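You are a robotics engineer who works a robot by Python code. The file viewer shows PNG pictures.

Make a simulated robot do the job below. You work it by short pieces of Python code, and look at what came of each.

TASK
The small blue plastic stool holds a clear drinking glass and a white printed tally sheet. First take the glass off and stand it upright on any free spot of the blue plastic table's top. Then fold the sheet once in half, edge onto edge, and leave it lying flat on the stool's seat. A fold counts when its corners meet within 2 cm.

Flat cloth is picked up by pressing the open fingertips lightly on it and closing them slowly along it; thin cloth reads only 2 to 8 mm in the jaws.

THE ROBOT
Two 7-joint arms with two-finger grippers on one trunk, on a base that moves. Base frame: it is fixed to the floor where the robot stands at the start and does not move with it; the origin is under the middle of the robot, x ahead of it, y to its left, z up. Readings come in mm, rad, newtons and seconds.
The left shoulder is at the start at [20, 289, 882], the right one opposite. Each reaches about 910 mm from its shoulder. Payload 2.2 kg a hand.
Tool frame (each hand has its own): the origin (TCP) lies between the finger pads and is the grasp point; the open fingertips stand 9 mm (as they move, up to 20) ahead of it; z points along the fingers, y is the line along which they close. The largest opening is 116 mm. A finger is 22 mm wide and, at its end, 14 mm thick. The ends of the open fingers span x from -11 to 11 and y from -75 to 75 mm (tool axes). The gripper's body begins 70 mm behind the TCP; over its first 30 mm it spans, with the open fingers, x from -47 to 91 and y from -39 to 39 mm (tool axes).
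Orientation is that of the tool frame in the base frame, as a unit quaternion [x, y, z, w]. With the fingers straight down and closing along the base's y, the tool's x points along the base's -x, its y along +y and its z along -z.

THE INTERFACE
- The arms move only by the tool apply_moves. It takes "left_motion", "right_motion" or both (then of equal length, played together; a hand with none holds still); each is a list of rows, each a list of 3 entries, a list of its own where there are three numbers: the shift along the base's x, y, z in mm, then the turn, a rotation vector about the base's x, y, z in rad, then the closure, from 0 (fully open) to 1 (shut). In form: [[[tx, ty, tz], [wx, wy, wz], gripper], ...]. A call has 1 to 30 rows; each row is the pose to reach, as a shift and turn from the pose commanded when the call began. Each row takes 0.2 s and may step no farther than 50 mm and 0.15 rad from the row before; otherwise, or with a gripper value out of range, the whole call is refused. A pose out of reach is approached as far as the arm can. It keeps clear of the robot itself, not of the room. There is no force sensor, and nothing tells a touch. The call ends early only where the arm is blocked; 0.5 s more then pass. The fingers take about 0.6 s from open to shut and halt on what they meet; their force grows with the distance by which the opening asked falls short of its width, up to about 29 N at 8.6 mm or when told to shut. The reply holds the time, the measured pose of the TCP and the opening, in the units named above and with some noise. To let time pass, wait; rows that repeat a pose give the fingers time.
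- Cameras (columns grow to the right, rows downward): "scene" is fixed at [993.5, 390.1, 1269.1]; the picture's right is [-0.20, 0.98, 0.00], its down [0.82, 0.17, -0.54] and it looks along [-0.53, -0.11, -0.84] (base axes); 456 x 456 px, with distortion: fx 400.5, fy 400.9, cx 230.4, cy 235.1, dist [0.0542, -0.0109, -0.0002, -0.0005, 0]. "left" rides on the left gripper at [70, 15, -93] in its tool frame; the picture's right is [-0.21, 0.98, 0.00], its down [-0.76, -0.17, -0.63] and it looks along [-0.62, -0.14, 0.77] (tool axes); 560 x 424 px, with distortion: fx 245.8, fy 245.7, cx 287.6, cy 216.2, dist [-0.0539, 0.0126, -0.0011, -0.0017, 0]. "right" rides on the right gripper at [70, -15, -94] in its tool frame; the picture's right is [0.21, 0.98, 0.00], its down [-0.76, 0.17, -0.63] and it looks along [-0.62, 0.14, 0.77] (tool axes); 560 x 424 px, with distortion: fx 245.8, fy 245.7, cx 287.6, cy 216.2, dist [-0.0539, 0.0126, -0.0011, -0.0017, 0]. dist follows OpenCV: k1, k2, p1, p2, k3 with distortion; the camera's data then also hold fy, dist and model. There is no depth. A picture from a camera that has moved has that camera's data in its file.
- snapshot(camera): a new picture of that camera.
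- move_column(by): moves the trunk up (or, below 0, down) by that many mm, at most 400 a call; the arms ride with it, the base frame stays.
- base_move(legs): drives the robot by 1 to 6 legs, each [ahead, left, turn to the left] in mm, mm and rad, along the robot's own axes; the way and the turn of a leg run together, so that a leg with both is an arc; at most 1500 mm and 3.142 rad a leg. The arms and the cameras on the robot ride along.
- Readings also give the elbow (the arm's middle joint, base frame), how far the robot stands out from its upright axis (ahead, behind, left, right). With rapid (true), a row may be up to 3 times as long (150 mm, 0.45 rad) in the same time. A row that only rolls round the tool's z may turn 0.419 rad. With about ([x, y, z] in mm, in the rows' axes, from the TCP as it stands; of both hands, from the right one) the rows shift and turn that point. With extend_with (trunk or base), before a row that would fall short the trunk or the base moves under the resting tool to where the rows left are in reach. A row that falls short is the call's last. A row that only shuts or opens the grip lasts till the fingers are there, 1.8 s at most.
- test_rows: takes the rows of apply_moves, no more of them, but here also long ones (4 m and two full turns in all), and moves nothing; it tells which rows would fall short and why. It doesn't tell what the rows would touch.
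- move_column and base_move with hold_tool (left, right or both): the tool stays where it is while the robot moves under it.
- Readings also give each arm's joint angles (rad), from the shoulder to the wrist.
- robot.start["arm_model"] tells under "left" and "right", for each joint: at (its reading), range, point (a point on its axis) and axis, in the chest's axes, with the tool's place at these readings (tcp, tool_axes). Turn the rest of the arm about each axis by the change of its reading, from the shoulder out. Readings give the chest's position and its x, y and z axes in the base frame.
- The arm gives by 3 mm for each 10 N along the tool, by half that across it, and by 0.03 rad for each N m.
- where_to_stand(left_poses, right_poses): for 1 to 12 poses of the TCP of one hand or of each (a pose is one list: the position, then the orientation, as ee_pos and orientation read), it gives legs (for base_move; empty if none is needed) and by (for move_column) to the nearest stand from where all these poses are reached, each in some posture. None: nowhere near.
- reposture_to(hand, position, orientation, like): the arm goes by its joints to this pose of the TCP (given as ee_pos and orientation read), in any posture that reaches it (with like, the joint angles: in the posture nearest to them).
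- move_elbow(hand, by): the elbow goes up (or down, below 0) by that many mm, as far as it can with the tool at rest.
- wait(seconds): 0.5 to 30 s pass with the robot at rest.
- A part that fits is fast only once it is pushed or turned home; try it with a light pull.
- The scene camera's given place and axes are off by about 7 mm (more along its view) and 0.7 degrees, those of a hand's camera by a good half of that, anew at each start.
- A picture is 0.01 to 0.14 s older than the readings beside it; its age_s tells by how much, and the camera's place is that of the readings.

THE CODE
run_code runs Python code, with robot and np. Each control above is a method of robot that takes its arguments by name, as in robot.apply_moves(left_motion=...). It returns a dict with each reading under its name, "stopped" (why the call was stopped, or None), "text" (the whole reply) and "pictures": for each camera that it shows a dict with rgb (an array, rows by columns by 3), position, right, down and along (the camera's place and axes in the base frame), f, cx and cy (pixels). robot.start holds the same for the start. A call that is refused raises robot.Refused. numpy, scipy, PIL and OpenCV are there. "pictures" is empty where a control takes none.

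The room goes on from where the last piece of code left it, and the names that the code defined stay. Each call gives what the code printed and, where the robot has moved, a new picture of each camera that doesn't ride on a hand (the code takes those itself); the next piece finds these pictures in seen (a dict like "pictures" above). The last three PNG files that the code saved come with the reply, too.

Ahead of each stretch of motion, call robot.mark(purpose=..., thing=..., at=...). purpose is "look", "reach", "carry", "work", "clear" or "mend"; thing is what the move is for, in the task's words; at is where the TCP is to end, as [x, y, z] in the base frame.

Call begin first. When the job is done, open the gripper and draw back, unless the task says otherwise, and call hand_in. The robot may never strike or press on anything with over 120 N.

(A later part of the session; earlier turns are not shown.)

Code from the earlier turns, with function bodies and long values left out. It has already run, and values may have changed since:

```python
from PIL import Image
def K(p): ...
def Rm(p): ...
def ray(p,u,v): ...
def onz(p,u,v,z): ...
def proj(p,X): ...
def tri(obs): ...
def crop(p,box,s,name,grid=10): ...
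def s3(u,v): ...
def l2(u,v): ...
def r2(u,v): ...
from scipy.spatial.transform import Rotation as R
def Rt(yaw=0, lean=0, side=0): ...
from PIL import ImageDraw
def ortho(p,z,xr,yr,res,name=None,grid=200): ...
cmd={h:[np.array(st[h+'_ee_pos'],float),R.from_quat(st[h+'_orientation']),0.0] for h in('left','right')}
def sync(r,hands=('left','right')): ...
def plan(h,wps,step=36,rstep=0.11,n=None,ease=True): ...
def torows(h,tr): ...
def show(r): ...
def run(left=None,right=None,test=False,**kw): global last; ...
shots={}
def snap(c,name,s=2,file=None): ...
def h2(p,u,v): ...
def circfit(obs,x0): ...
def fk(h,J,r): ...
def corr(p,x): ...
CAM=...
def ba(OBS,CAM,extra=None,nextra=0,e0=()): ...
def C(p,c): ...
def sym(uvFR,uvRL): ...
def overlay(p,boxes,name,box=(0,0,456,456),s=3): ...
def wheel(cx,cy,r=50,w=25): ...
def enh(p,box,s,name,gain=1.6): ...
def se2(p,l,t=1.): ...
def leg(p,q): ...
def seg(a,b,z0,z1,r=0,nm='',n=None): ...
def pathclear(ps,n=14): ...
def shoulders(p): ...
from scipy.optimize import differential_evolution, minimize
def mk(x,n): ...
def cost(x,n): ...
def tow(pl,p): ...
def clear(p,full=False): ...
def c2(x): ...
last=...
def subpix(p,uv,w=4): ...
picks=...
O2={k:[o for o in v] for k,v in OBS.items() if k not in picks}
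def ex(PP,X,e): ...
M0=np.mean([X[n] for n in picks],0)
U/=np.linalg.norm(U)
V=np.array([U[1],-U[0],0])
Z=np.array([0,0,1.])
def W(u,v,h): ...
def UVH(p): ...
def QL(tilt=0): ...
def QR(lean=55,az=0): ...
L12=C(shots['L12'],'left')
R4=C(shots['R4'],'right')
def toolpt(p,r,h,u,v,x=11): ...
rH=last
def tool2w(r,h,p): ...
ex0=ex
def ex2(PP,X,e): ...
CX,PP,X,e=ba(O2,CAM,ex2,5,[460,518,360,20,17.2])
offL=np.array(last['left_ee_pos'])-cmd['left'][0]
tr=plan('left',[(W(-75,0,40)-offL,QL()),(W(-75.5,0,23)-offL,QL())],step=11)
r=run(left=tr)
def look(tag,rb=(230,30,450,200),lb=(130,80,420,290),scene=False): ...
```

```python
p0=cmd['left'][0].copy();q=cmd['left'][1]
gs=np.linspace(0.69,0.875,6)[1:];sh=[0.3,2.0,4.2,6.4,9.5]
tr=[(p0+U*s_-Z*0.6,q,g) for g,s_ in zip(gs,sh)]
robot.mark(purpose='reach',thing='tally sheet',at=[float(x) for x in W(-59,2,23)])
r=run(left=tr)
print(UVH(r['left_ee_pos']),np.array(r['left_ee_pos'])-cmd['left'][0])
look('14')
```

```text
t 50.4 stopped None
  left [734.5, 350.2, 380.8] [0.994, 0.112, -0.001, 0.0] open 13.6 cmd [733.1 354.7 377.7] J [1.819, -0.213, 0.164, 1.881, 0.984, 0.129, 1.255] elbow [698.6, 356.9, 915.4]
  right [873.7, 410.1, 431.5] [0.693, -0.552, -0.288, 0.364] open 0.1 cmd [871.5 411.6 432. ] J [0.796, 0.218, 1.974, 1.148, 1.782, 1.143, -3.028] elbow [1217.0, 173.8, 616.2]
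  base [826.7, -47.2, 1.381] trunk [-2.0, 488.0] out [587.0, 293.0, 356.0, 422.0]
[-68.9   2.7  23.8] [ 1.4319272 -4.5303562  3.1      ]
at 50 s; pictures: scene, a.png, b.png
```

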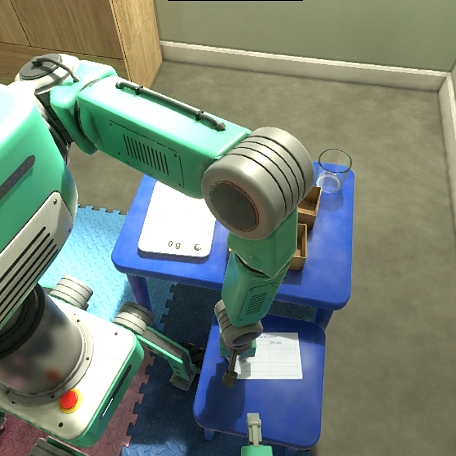

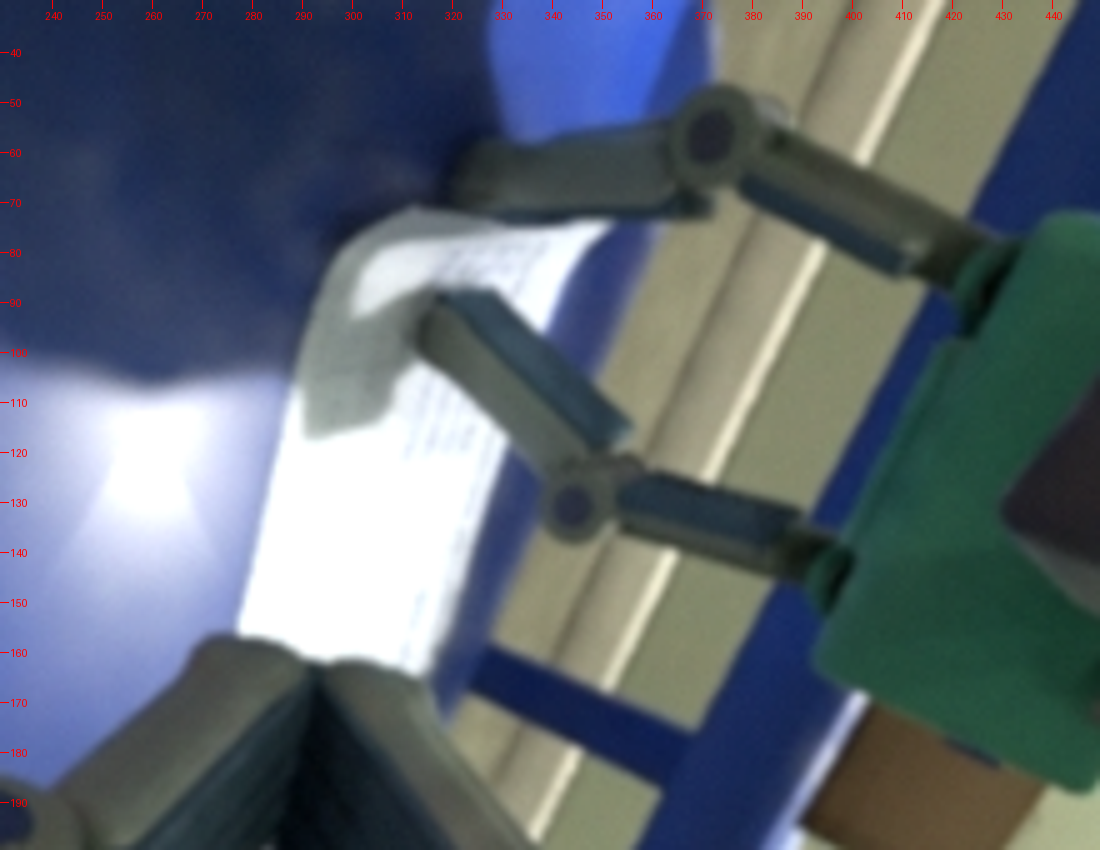

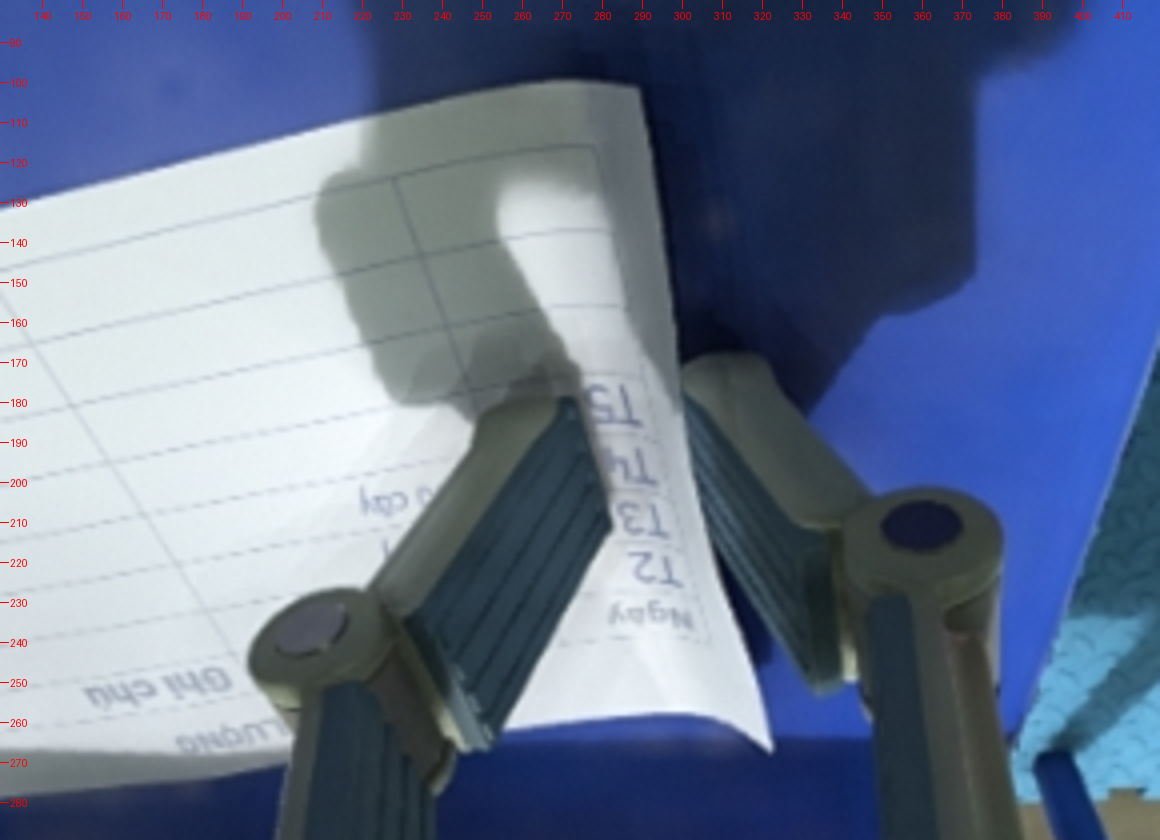

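```python
p0=cmd['left'][0].copy();q=cmd['left'][1]
tr=[(p0+U*s_+Z*0.2,q,g) for g,s_ in zip([0.91,0.95,1.0],[0.7,2.0,3.2])]
r=run(left=tr)
print(UVH(r['left_ee_pos']),np.array(r['left_ee_pos'])-cmd['left'][0])
look('15')
```

```text
t 51.5 stopped None
  left [732.1, 355.9, 381.0] [0.993, 0.114, 0.0, -0.002] open 4.4 cmd [732.3 357.8 377.9] J [1.82, -0.216, 0.155, 1.876, 0.986, 0.122, 1.251] elbow [701.9, 357.1, 916.8]
  right [873.8, 410.2, 431.4] [0.693, -0.552, -0.288, 0.364] open 0.1 cmd [871.5 411.6 432. ] J [0.796, 0.218, 1.974, 1.148, 1.782, 1.143, -3.028] elbow [1217.0, 173.8, 616.2]
  base [826.7, -47.1, 1.381] trunk [-2.0, 488.0] out [587.0, 293.0, 356.0, 422.0]
[-62.8   1.6  24. ] [-0.24504621 -1.94760379  3.1       ]
at 51 s; pictures: scene, a.png, b.png
```

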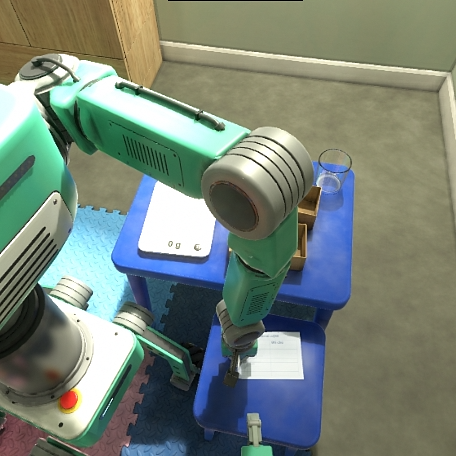

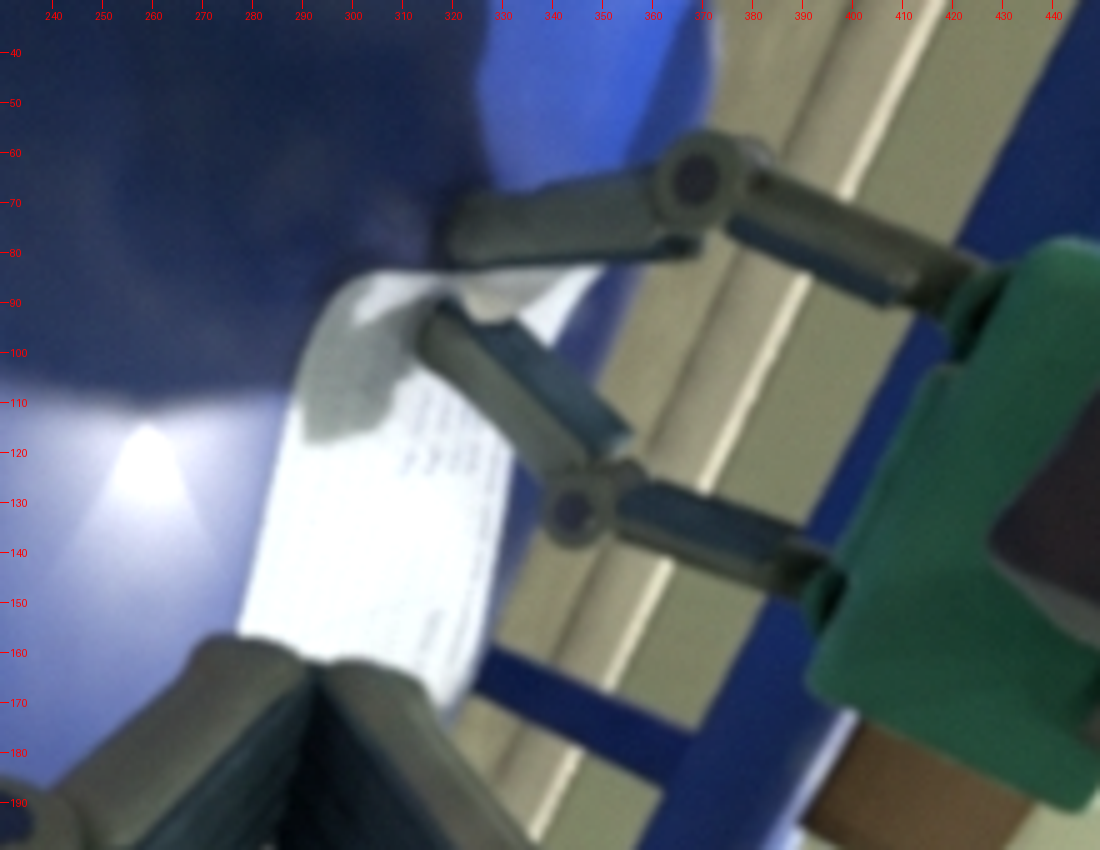

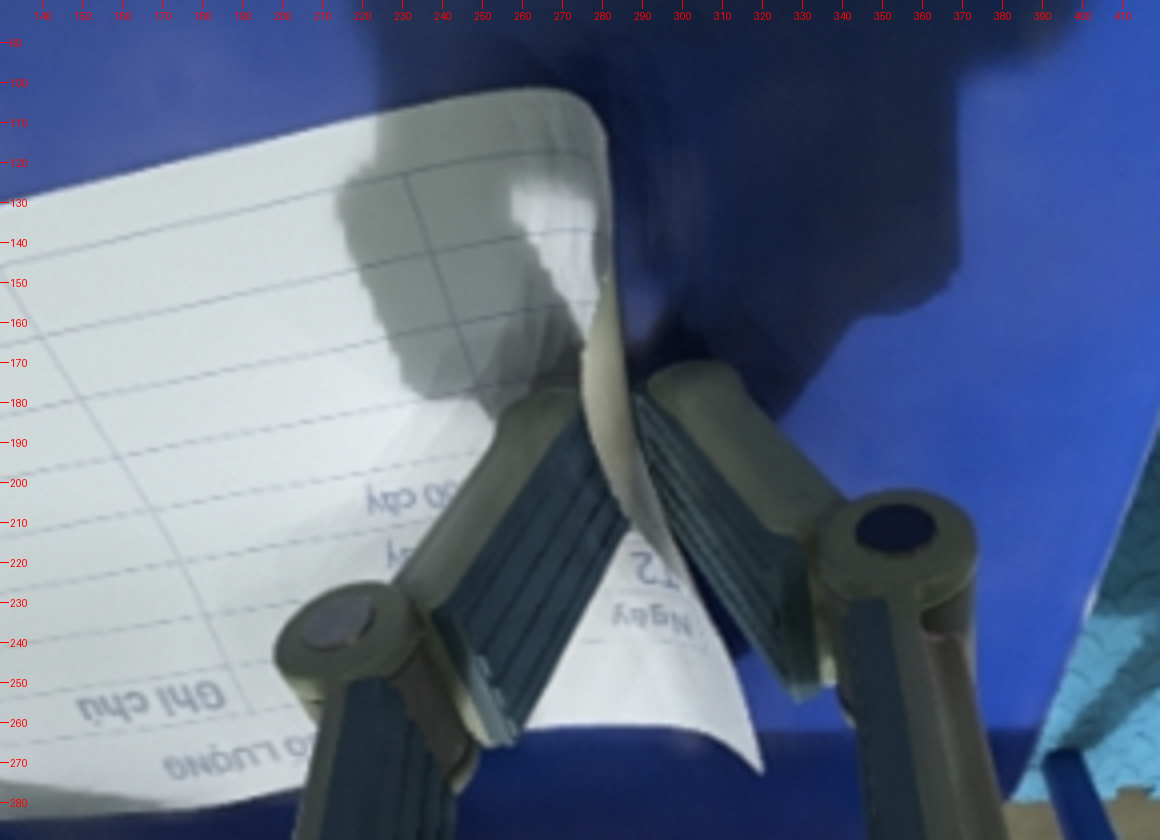

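```python
offL=np.array([-0.8,-2.0,1.7]);H0=4.5
def TL(u,h,tilt,v=1.6):
    q=QL(tilt);return (W(u,v,H0+h)-q.apply([0,0,19.5])-offL,q)
tr=plan('left',[TL(-60,15,0),TL(-51,33,-3),TL(-36,50,-8)],step=11)
robot.mark(purpose='work',thing='tally sheet',at=[float(x) for x in TL(60,3,-40)[0]])
r=run(left=tr)
print(UVH(r['left_ee_pos']))
look('16',rb=(200,30,480,260),lb=(0,0,560,424),scene=True)
```

```text
t 53.5 stopped None
  left [726.4, 383.7, 429.8] [0.991, 0.113, 0.005, 0.071] open 1.3 cmd [726.2 386.7 429.1] J [1.95, -0.353, -0.033, 1.824, 0.871, -0.323, 1.44] elbow [736.7, 326.2, 955.1]
  right [873.6, 410.3, 431.2] [0.693, -0.552, -0.288, 0.364] open 0.1 cmd [871.5 411.6 432. ] J [0.798, 0.22, 1.974, 1.152, 1.782, 1.143, -3.025] elbow [1219.0, 170.2, 614.7]
  base [826.7, -47.2, 1.381] trunk [-2.0, 488.0] out [587.0, 293.0, 362.0, 423.0]
[-34.4   2.3  72.8]
at 54 s; pictures: scene, a.png, b.png, c.png
```

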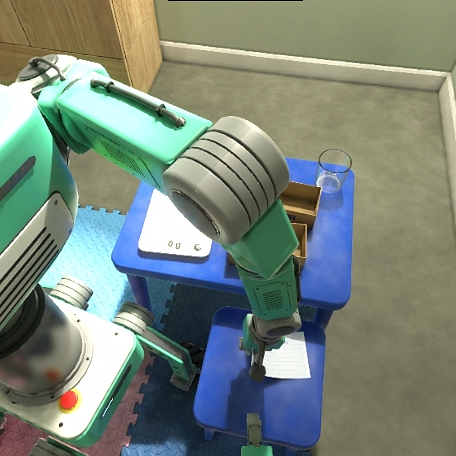

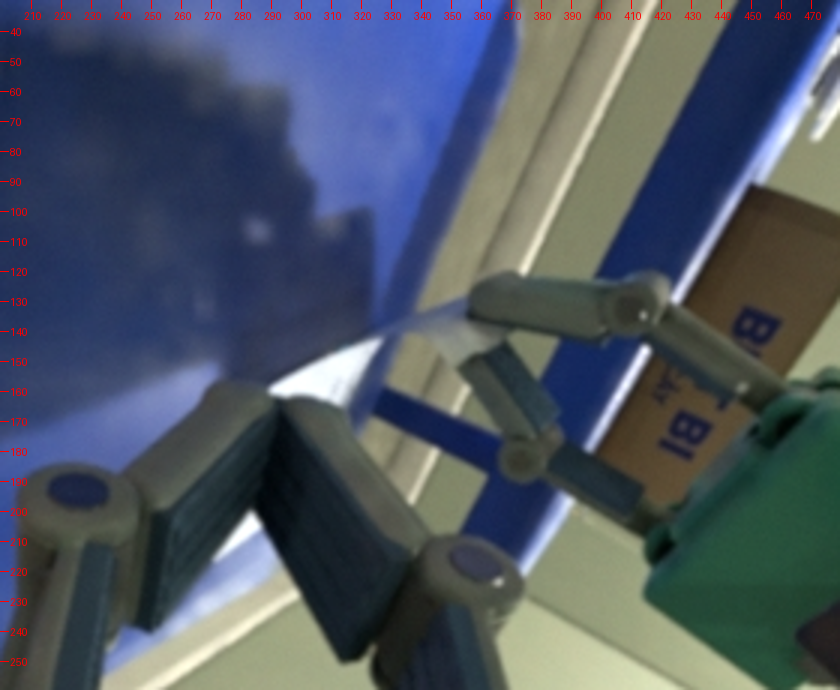

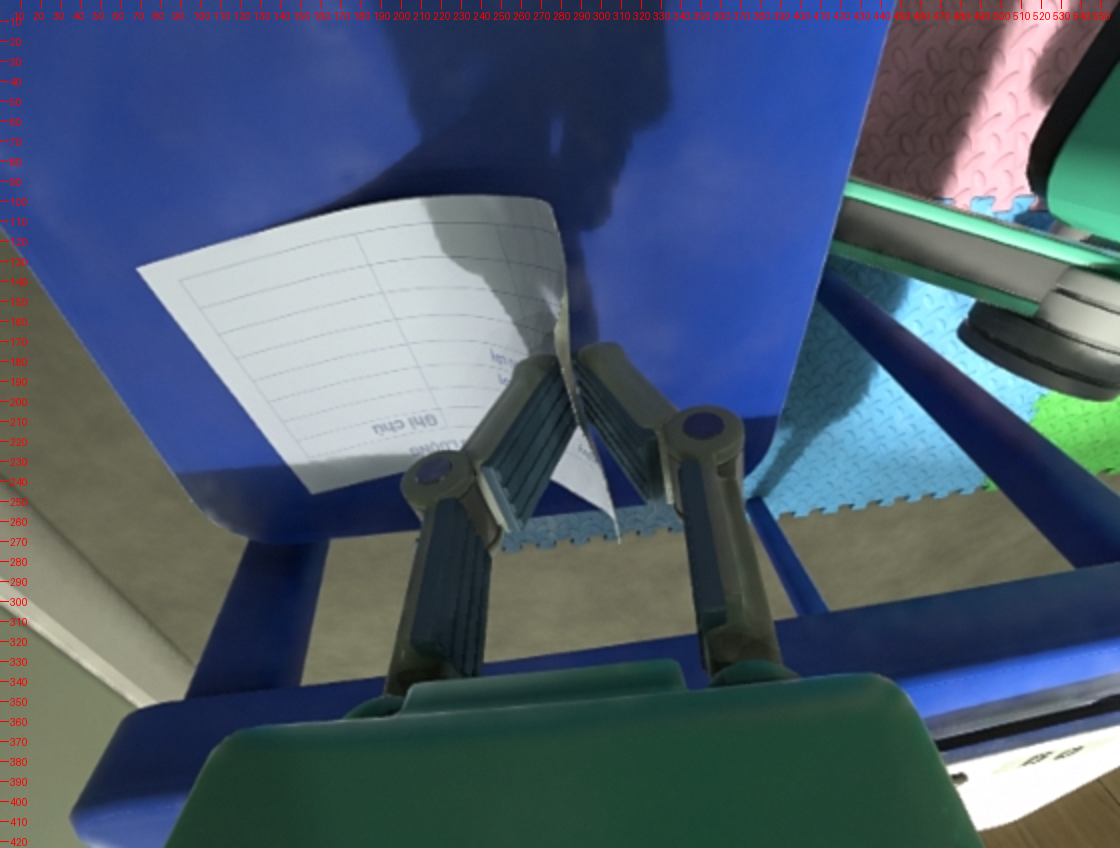

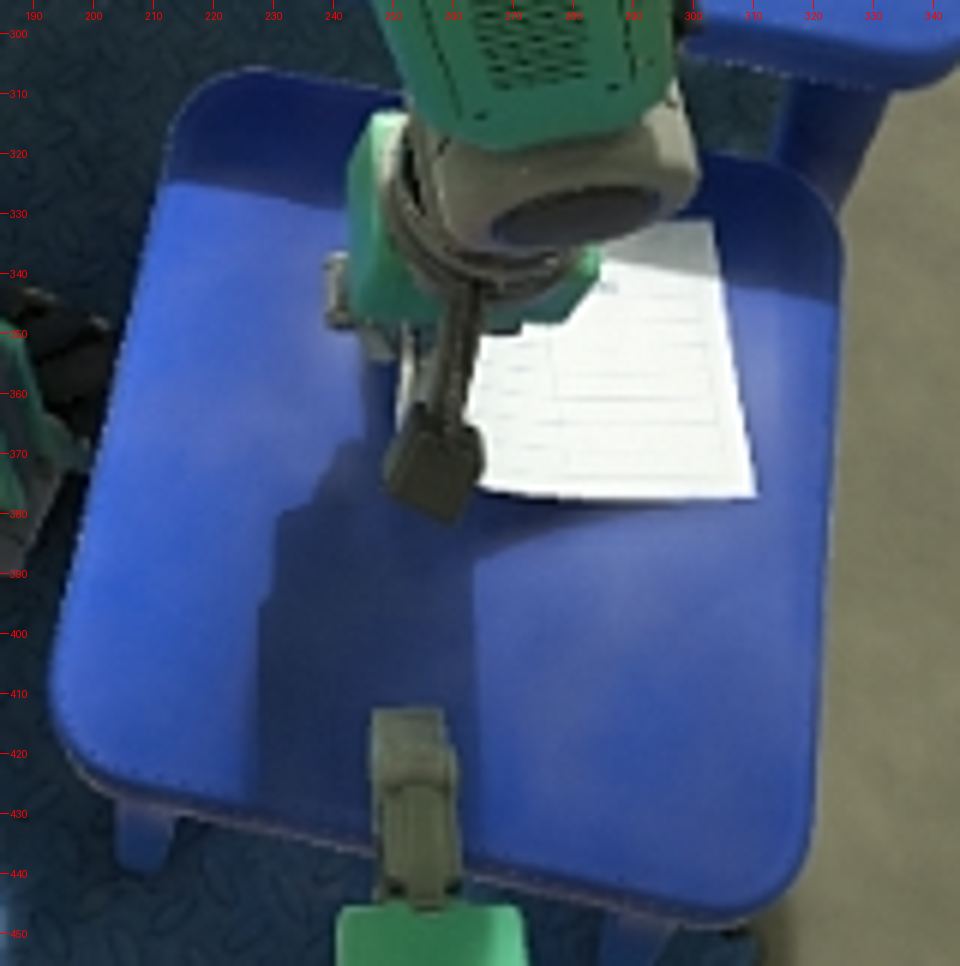

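```python
L16=C(shots['L16'],'left');R16=C(shots['R16'],'right');S16=C(shots['S16'],'scene')
ZS=361.5
for n,a,b in [('fl',(67.5,134),(310.3,377.3)),('nl',(155.5,246),(303,331.3))]:
    a=subpix(L16,a,3);b=subpix(S16,b,3);print(n,UVH(tri([(L16,*a),(S16,*b)])[0]),UVH(onz(L16,*a,ZS)),UVH(onz(S16,*b,ZS)))
def onv(p,u,v,vv):
    o,d=ray(p,u,v);return UVH(o+d*((M0+vv*V-o)@V)/(d@V))
for uv in [(100,124),(130,115),(160,106),(190,100),(220,97.5),(250,97.5),(270,100),(277,106)]: print(uv,onv(L16,*uv,50))
print('near top corner',onv(L16,309,271,-53))
crop(shots['L16'],(230,85,350,285),6,'a.png');enh(shots['R16'],(300,105,420,195),10,'b.png',1.5)
crop(shots['L15'],(230,85,350,285),6,'c.png')
```

```text
fl [93.5 50.  -3.3] [87.2 52.2  4.5] [92.2 50.7  4.5]
nl [ 88.3 -51.9   3.9] [ 87.8 -51.3   4.5] [ 88.1 -51.8   4.5]
(100, 124) [ 74.4  50.  -10.7]
(130, 115) [ 52.2  50.  -10.2]
(160, 106) [ 30.8  50.  -10.1]
(190, 100) [ 7.8 50.   0.5]
(220, 97.5) [-13.5  50.   19.8]
(250, 97.5) [-30.5  50.   40.6]
(270, 100) [-39.3  50.   56.1]
(277, 106) [-41.1  50.   68.5]
near top corner [-36.7 -53.   69. ]
at 54 s; pictures: a.png, b.png, c.png
```

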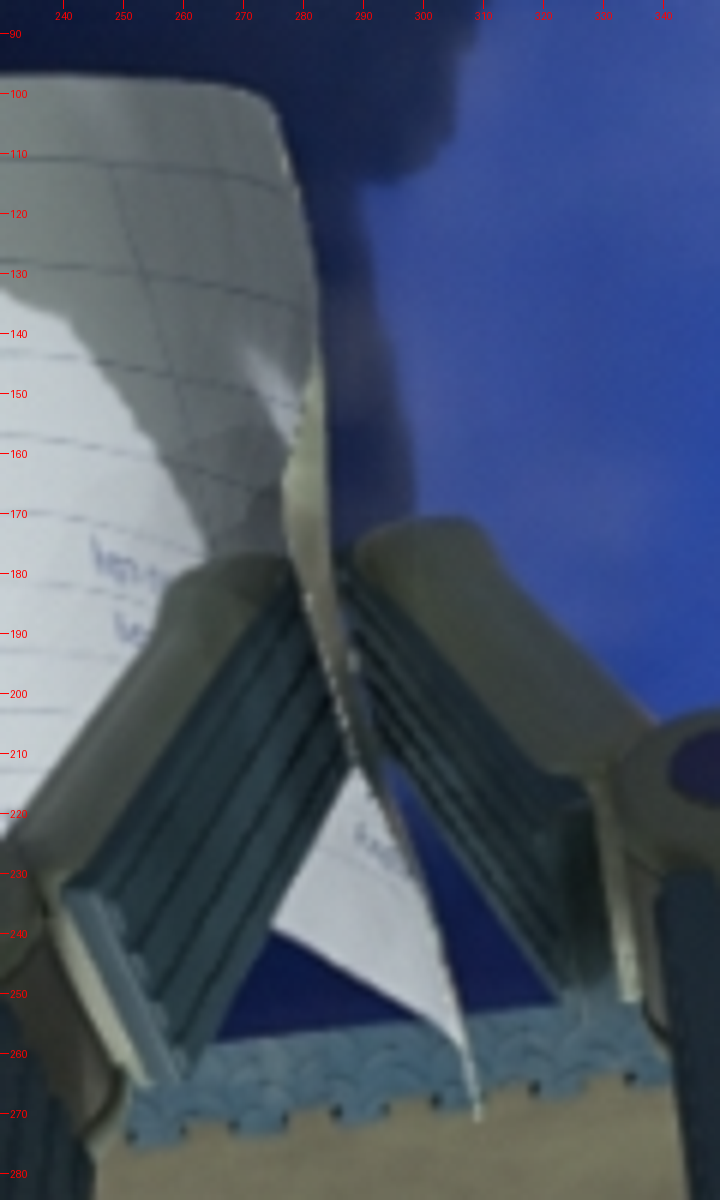

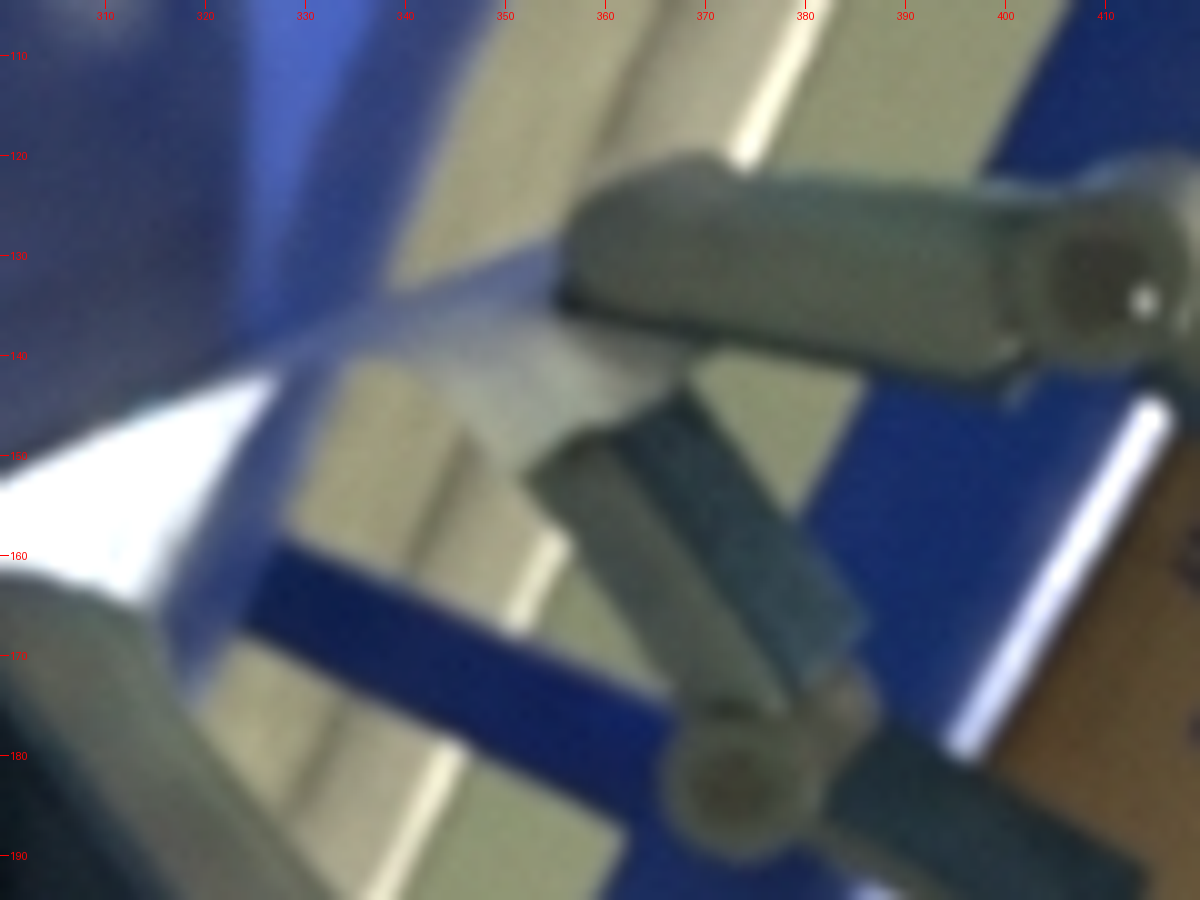

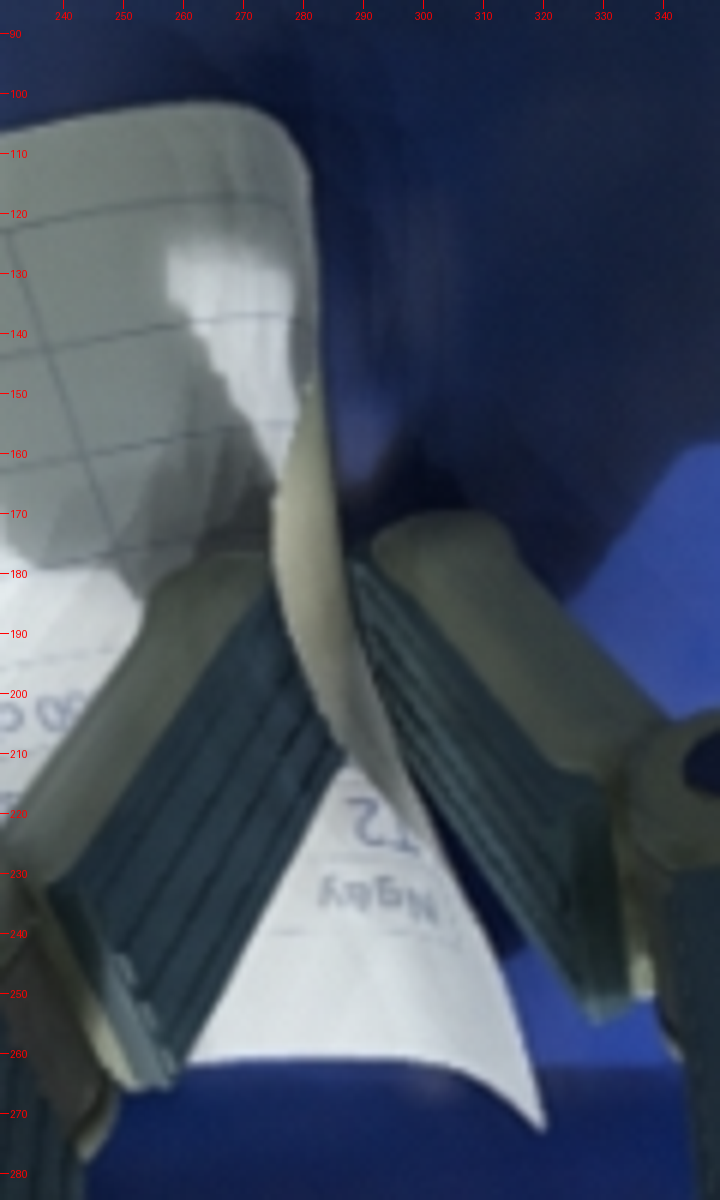

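```python
NS=24;LS=146.;ds=LS/NS
def shape(th,x0): return np.c_[x0+np.r_[0,np.cumsum(ds*np.cos(th))],np.r_[0,np.cumsum(ds*np.sin(th))]]
def solve(tip,tilt,th0,F=None,Lg=43,x0=89):
    # strip from far end (pointing -u) to the jaws; angle of edge in the jaws = 90+tilt
    def E(x):
        th=x[:-1];P_=shape(th,x[-1]);k=np.diff(th);e=0.5*np.sum(k*k)/ds+np.sum(P_[:,1])*ds/Lg**3+5e-2*np.sum(np.minimum(P_[:,1],0)**2)
        dj=th[-1]-np.radians(90+tilt);e+=0.5*dj*dj/ds*0.7+0.05*np.sum((P_[-1]-tip)**2)
        if F is not None: e+=0.05*(x[-1]-F)**2+0.5*(th[0]-np.pi)**2/ds
        return e*100
    f=minimize(E,np.r_[th0,x0 if F is None else F],method='BFGS');return f.x[:-1],f.x[-1]
th=np.radians(np.linspace(180,110,NS))
im=Image.new('RGB',(1000,650),'white');d=ImageDraw.Draw(im)
def dr(P_,col): d.line([(400+4*a,600-4*b) for a,b in P_],fill=col,width=2)
for Lg in (35,43,55):
    th,x0=solve(np.array([-36,49]),-8,th,None,Lg);print(Lg,x0,shape(th,x0)[[6,10,14,18]].round(0).tolist())
th,x0=solve(np.array([-36,49]),-8,th,None,43);dr(shape(th,x0),'gray')
th,F=solve(np.array([-38,76]),-15,th,None,43);dr(shape(th,F),'black');print('F',F)
for tip,tl in [((-15,80),-28),((10,76),-40),((F-35,58),-45),((F-22,35),-45),((F-15,18),-44),((F-14,9),-42)]:
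    th,_=solve(np.array(tip),tl,th,F,43);P_=shape(th,F);dr(P_,'blue');k=np.diff(th)/ds
    print(np.round(tip),tl,'min radius',(1/np.abs(k).max()).round(1),'jaw mismatch',(np.degrees(th[-1])-90-tl).round(),'apex',P_[:,0].min().round(),P_[:,1].max().round())
im.save('a.png')
r4=last
for n,uv,x in [('knuckle lo',(452,387),15),('knuckle hi',(718,437),15),('tip',(588,326),11),('corner lo',(540,320),11),('corner hi',(632,331),11)]:
    print(n,toolpt(C(shots['R4'],'right'),rH,'right',*h2(R4,*uv)[1:],x))
for ln,az in ((48,-25),(48,-30),(40,-25),(55,-30)):
    q=QR(ln,az);p=W(F+3,37,H0+10)-q.apply([0,0,19.5])
    print(ln,az,robot.test_rows(right_motion=torows('right',[(p+[40,-10,40],q,1),(p,q,1)]))['text'])
```

```text
35 80.9956925354994 [[44.0, -0.0], [20.0, -0.0], [-4.0, 3.0], [-24.0, 15.0]]
43 82.24017944410535 [[46.0, -0.0], [21.0, 0.0], [-3.0, 3.0], [-23.0, 16.0]]
55 83.25684424273786 [[47.0, -0.0], [22.0, 0.0], [-2.0, 4.0], [-22.0, 16.0]]
F 56.75991055610387
[-15  80] -28 min radius 37.3 jaw mismatch 3.0 apex -25.0 80.0
[10 76] -40 min radius 26.9 jaw mismatch -2.0 apex -18.0 76.0
[22. 58.] -45 min radius 18.8 jaw mismatch -11.0 apex -20.0 58.0
[35. 35.] -45 min radius 13.7 jaw mismatch -23.0 apex -19.0 35.0
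[42. 18.] -44 min radius 11.7 jaw mismatch -31.0 apex -16.0 27.0
[43.  9.] -42 min radius 10.8 jaw mismatch -36.0 apex -15.0 25.0
knuckle lo [ 15.  -26.3 -26.1]
knuckle hi [ 15.   22.5 -26.6]
tip [11.  -0.4 14.5]
corner lo [ 11.  -12.3  12.5]
corner hi [11.  11.2 16.8]
48 -25 every row is in reach
48 -30 every row is in reach
40 -25 every row is in reach
55 -30 every row is in reach
at 57 s; pictures: scene, a.png
```

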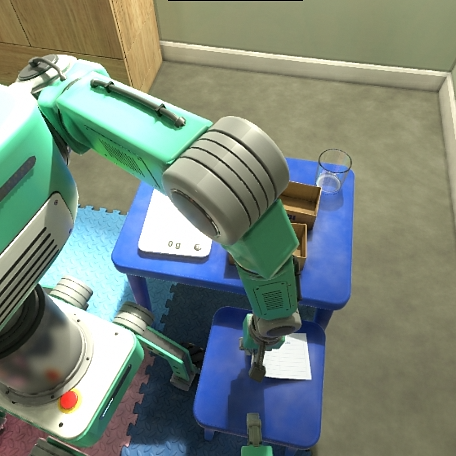

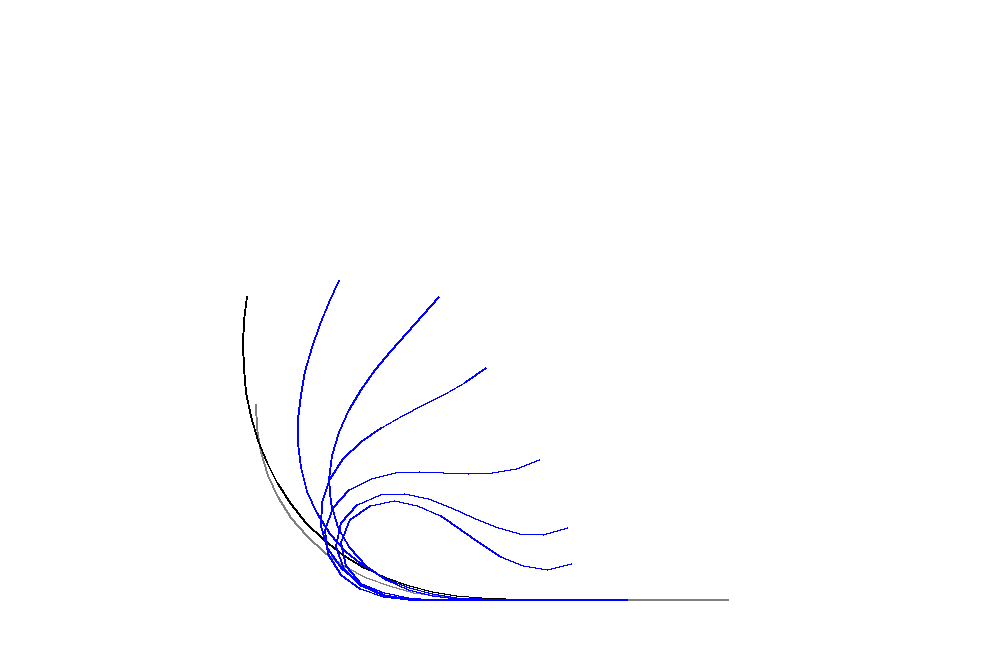

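```python
offR=np.array(last['right_ee_pos'])-cmd['right'][0]
def TR(u,v,h,lean=48,az=-25):
    q=QR(lean,az);return (W(u,v,H0+h)-q.apply([0,0,19.5])-offR,q)
p=robot.snapshot(camera='left')['pictures']['left'];crop(p,(230,85,350,285),4,'d.png')
trR=plan('right',[TR(30,105,48,52,-14),TR(66,62,32)],step=26,rstep=0.08)
trL=plan('left',[TL(-37,74,-15)],n=len(trR))
t=run(left=trL,right=trR,test=True)
if 'every row' in t['text']:
    robot.mark(purpose='work',thing='tally sheet',at=[float(x) for x in TR(66,37,10)[0]])
    r=run(left=trL,right=trR)
    print(UVH(r['left_ee_pos']),UVH(r['right_ee_pos']))
    look('17',rb=(0,0,560,424),lb=(0,0,560,424),scene=True)
```

```text
8 rows: every row is in reach
t 61.7 stopped None
  left [726.7, 385.3, 453.6] [0.985, 0.112, 0.012, 0.127] open 1.3 cmd [725.9 388.  452.6] J [1.984, -0.248, 0.017, 1.789, 0.552, -0.45, 1.686] elbow [700.4, 339.3, 970.9]
  right [774.2, 493.6, 406.5] [-0.574, 0.71, 0.316, -0.257] open 0.1 cmd [773.9 493.4 407.3] J [0.862, -0.044, 1.864, 0.909, 1.515, 0.754, -2.566] elbow [1125.1, 200.5, 625.9]
  base [826.7, -47.1, 1.381] trunk [-2.0, 488.0] out [576.0, 294.0, 359.0, 349.0]
[-32.9   3.   96.6] [61.8 73.7 49.5]
at 63 s; pictures: scene, a.png, b.png, c.png
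```

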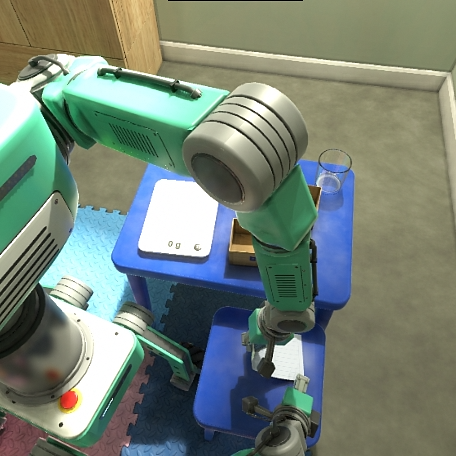

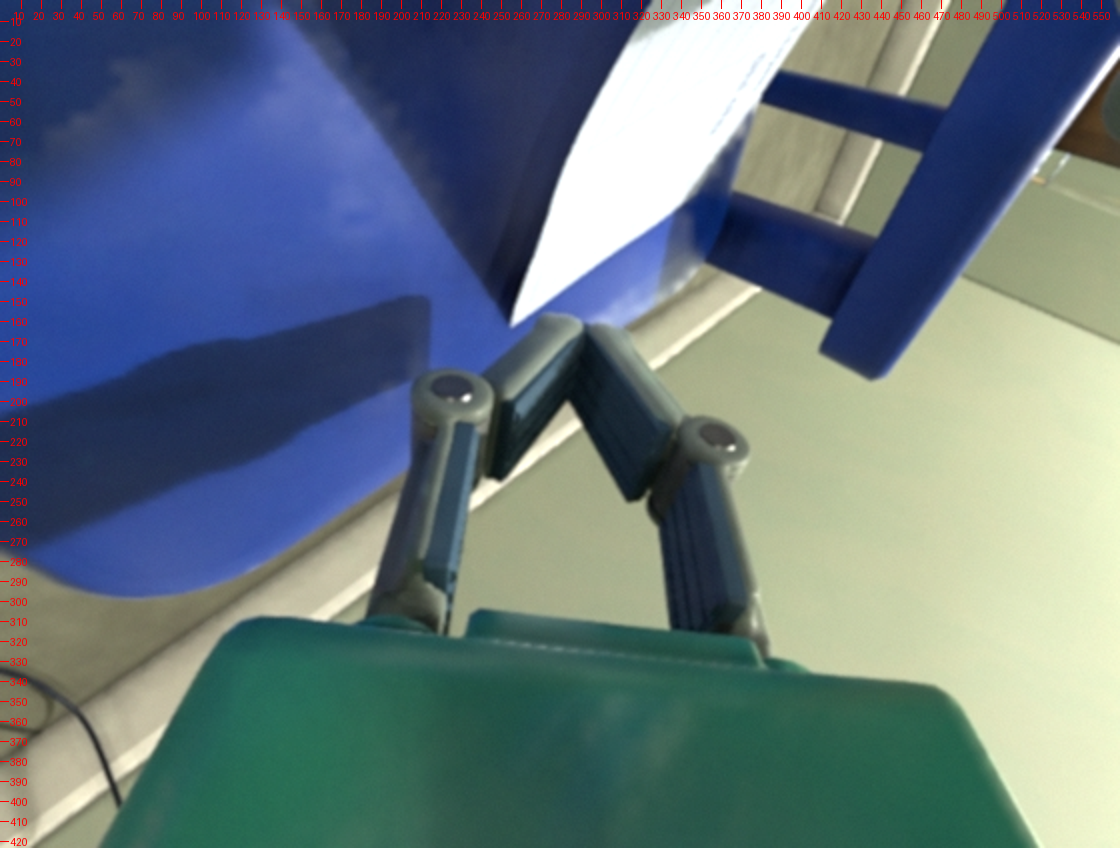

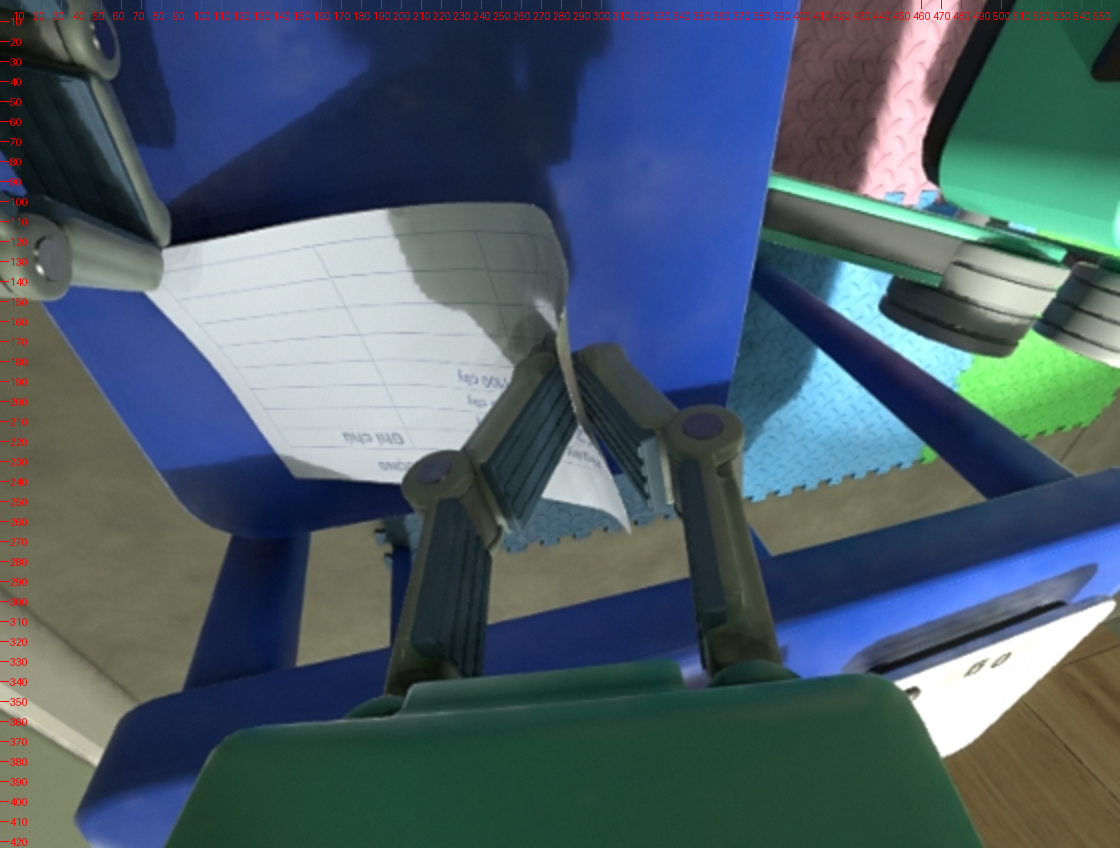

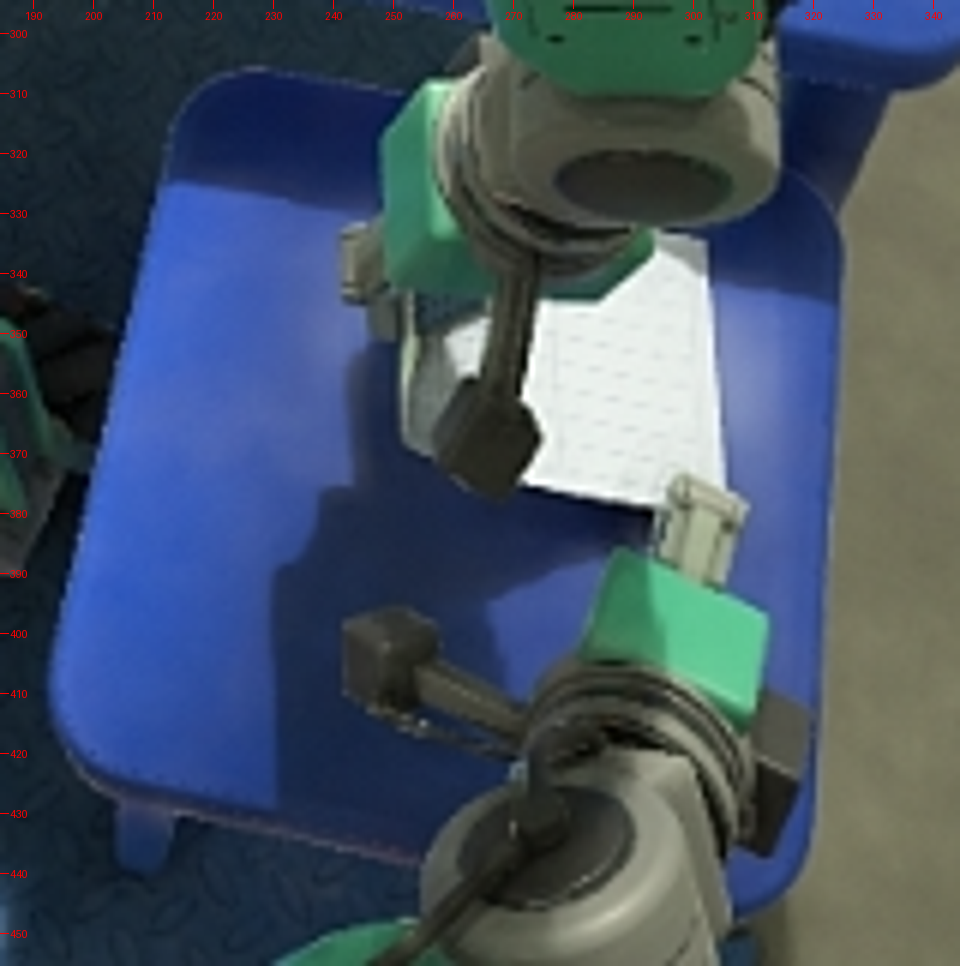

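```python
look('17',rb=(200,60,400,220),lb=(20,80,340,290))
L17=C(shots['L17'],'left');R17=C(shots['R17'],'right');S17=C(robot.snapshot(camera='scene')['pictures']['scene'],'scene')
a=subpix(R17,(255,162.5),3);print('fl',a,UVH(onz(R17,*a,ZS)))
a=subpix(L17,(147,237.5),3);b=subpix(S17,(302,334.5),3);print('nl',a,b,UVH(tri([(L17,*a),(S17,*b)])[0]),UVH(onz(L17,*a,ZS)),UVH(onz(S17,*b,ZS)))
for uv in [(72,146),(100,177),(125,208)]: print('edgeL',UVH(onz(L17,*uv,ZS)))
for uv in [(305.5,375),(304,355)]: print('edgeS',UVH(onz(S17,*uv,ZS)))
for uv in [(300,133),(345,100)]: print('edgeR',UVH(onz(R17,*uv,ZS)))
r17=last
tipR=tool2w(last,'right',[0,0,19.5]);print('right tip',UVH(tipR),proj(L17,tool2w(last,'right',[[11,0,19.5],[-11,0,19.5]])),proj(R17,tool2w(last,'right',[[11,0,19.5],[-11,0,19.5]])))
crop(shots['L17'],(0,0,130,180),6,'c.png')
```

```text
fl [255.  162.5] [79.7 58.2  4.5]
nl [147.  237.5] [302.  334.5] [ 85.5 -44.5   5. ] [ 86.  -44.3   4.5] [ 85.3 -45.    4.5]
edgeL [87.5 44.   4.5]
edgeL [85.4 18.6  4.5]
edgeL [ 85.  -10.9   4.5]
edgeS [82.5 46.   4.5]
edgeS [84.4  2.4  4.5]
edgeR [84.6 14.8  4.5]
edgeR [ 87.2 -40.9   4.5]
right tip [67.9 60.6 36.5] [[ 81.88469908 129.27792098]
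 [ 32.39698914 123.94274013]] [[292.50561008 158.73929023]
 [283.39685578 193.10630557]]
at 66 s; pictures: a.png, b.png, c.png
```

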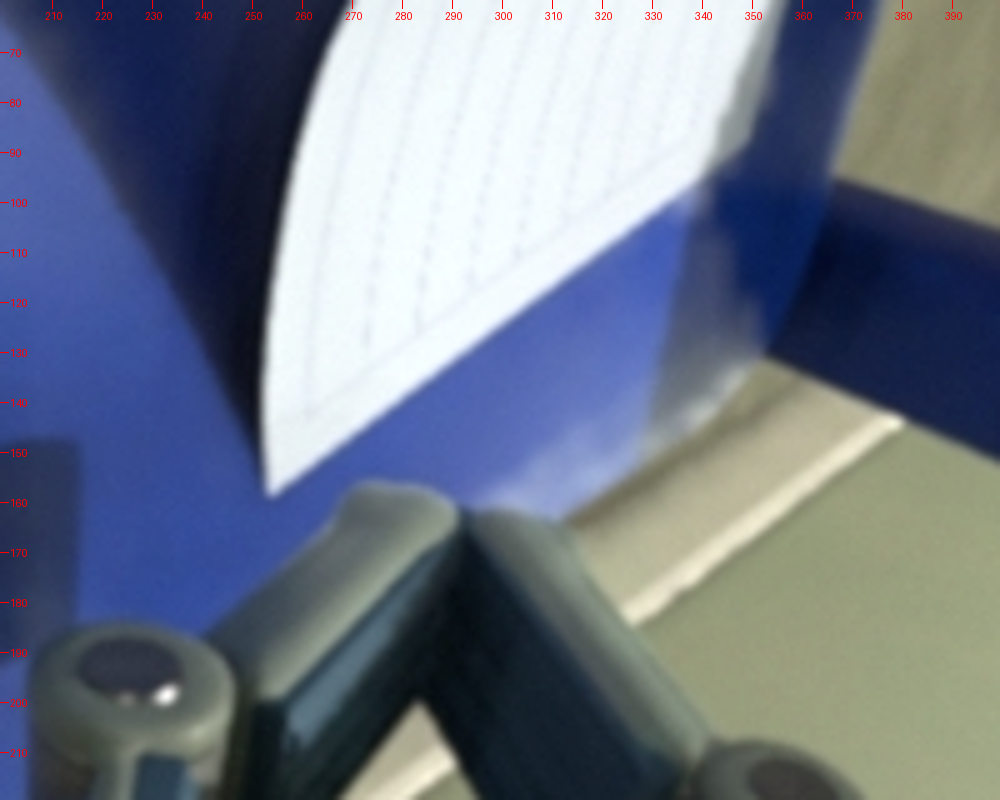

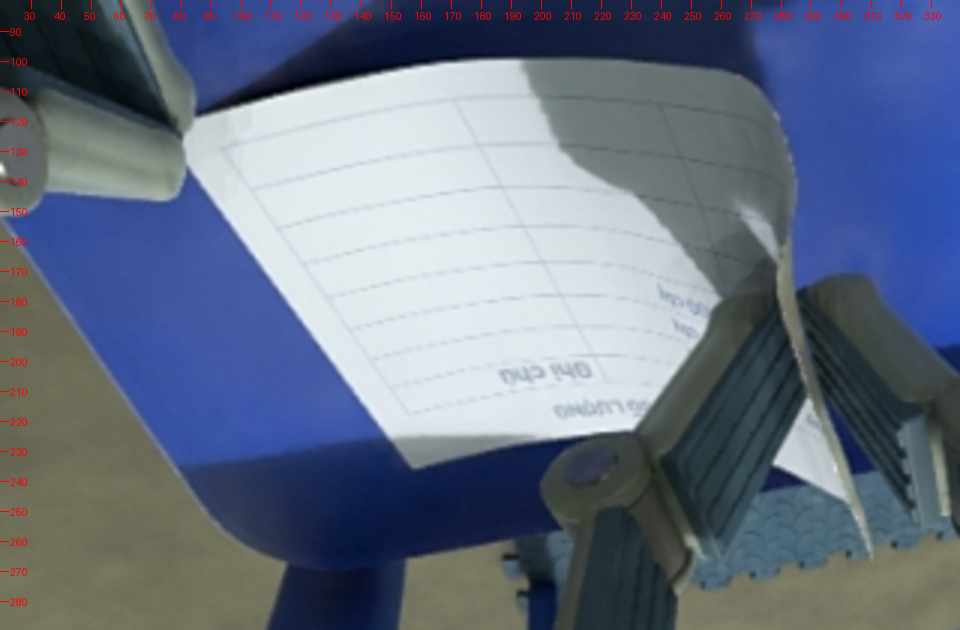

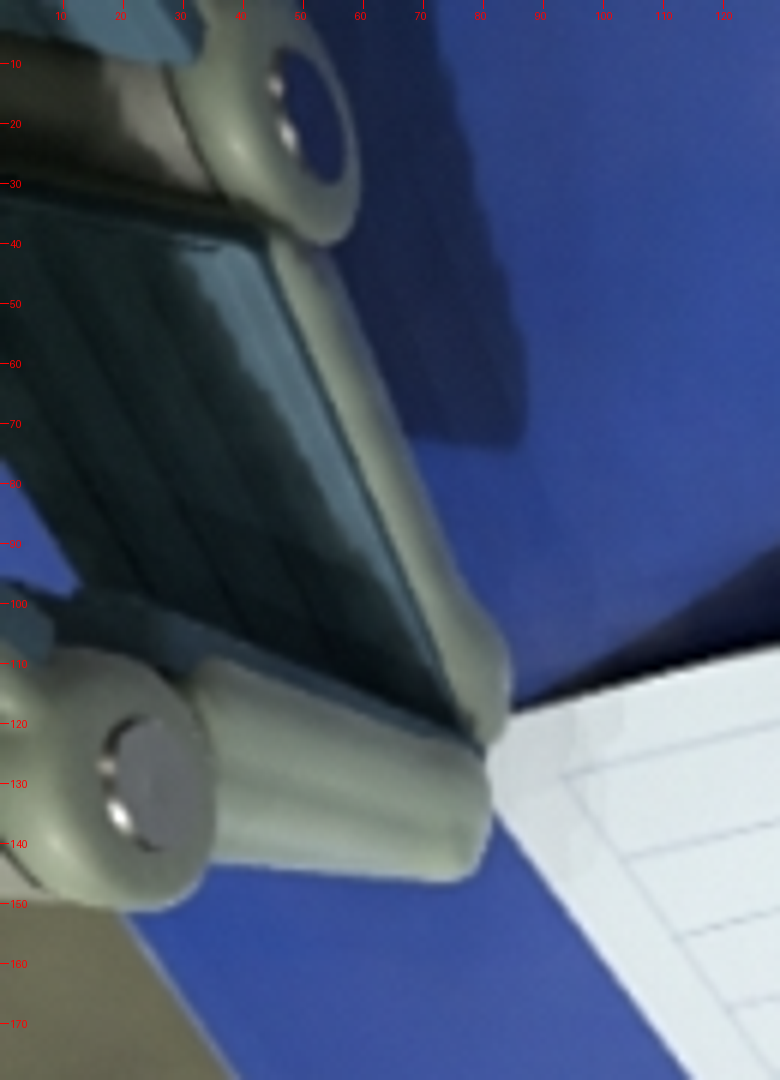

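```python
import time
def fresh(tag):
    out=[]
    for c,k in(('left','L'),('right','R'),('scene','S')):
        p=robot.snapshot(camera=c)['pictures'][c];shots[k+tag]=p;out.append(C(p,c))
    return out
Lq,Rq,Sq=fresh('18')
a=subpix(Rq,(253.5,158.5),3);print('fl',a,UVH(onz(Rq,*a,ZS)))
a=subpix(Lq,(157.5,235),3);print('nl',a,UVH(onz(Lq,*a,ZS)))
enh(Rq,(200,60,400,220),5,'a.png',1.2);crop(Lq,(20,80,340,290),3,'b.png');crop(Sq,(230,310,330,400),9,'c.png')
print(np.abs(shots['L18']['rgb'].astype(int)-shots['L17']['rgb'])[80:290,20:340].max(2).__gt__(40).sum())
```

```text
fl [254.00578 160.08014] [77.3 58.5  4.5]
nl [157.5 235. ] [ 76.9 -45.4   4.5]
1597
at 68 s; pictures: a.png, b.png, c.png
```

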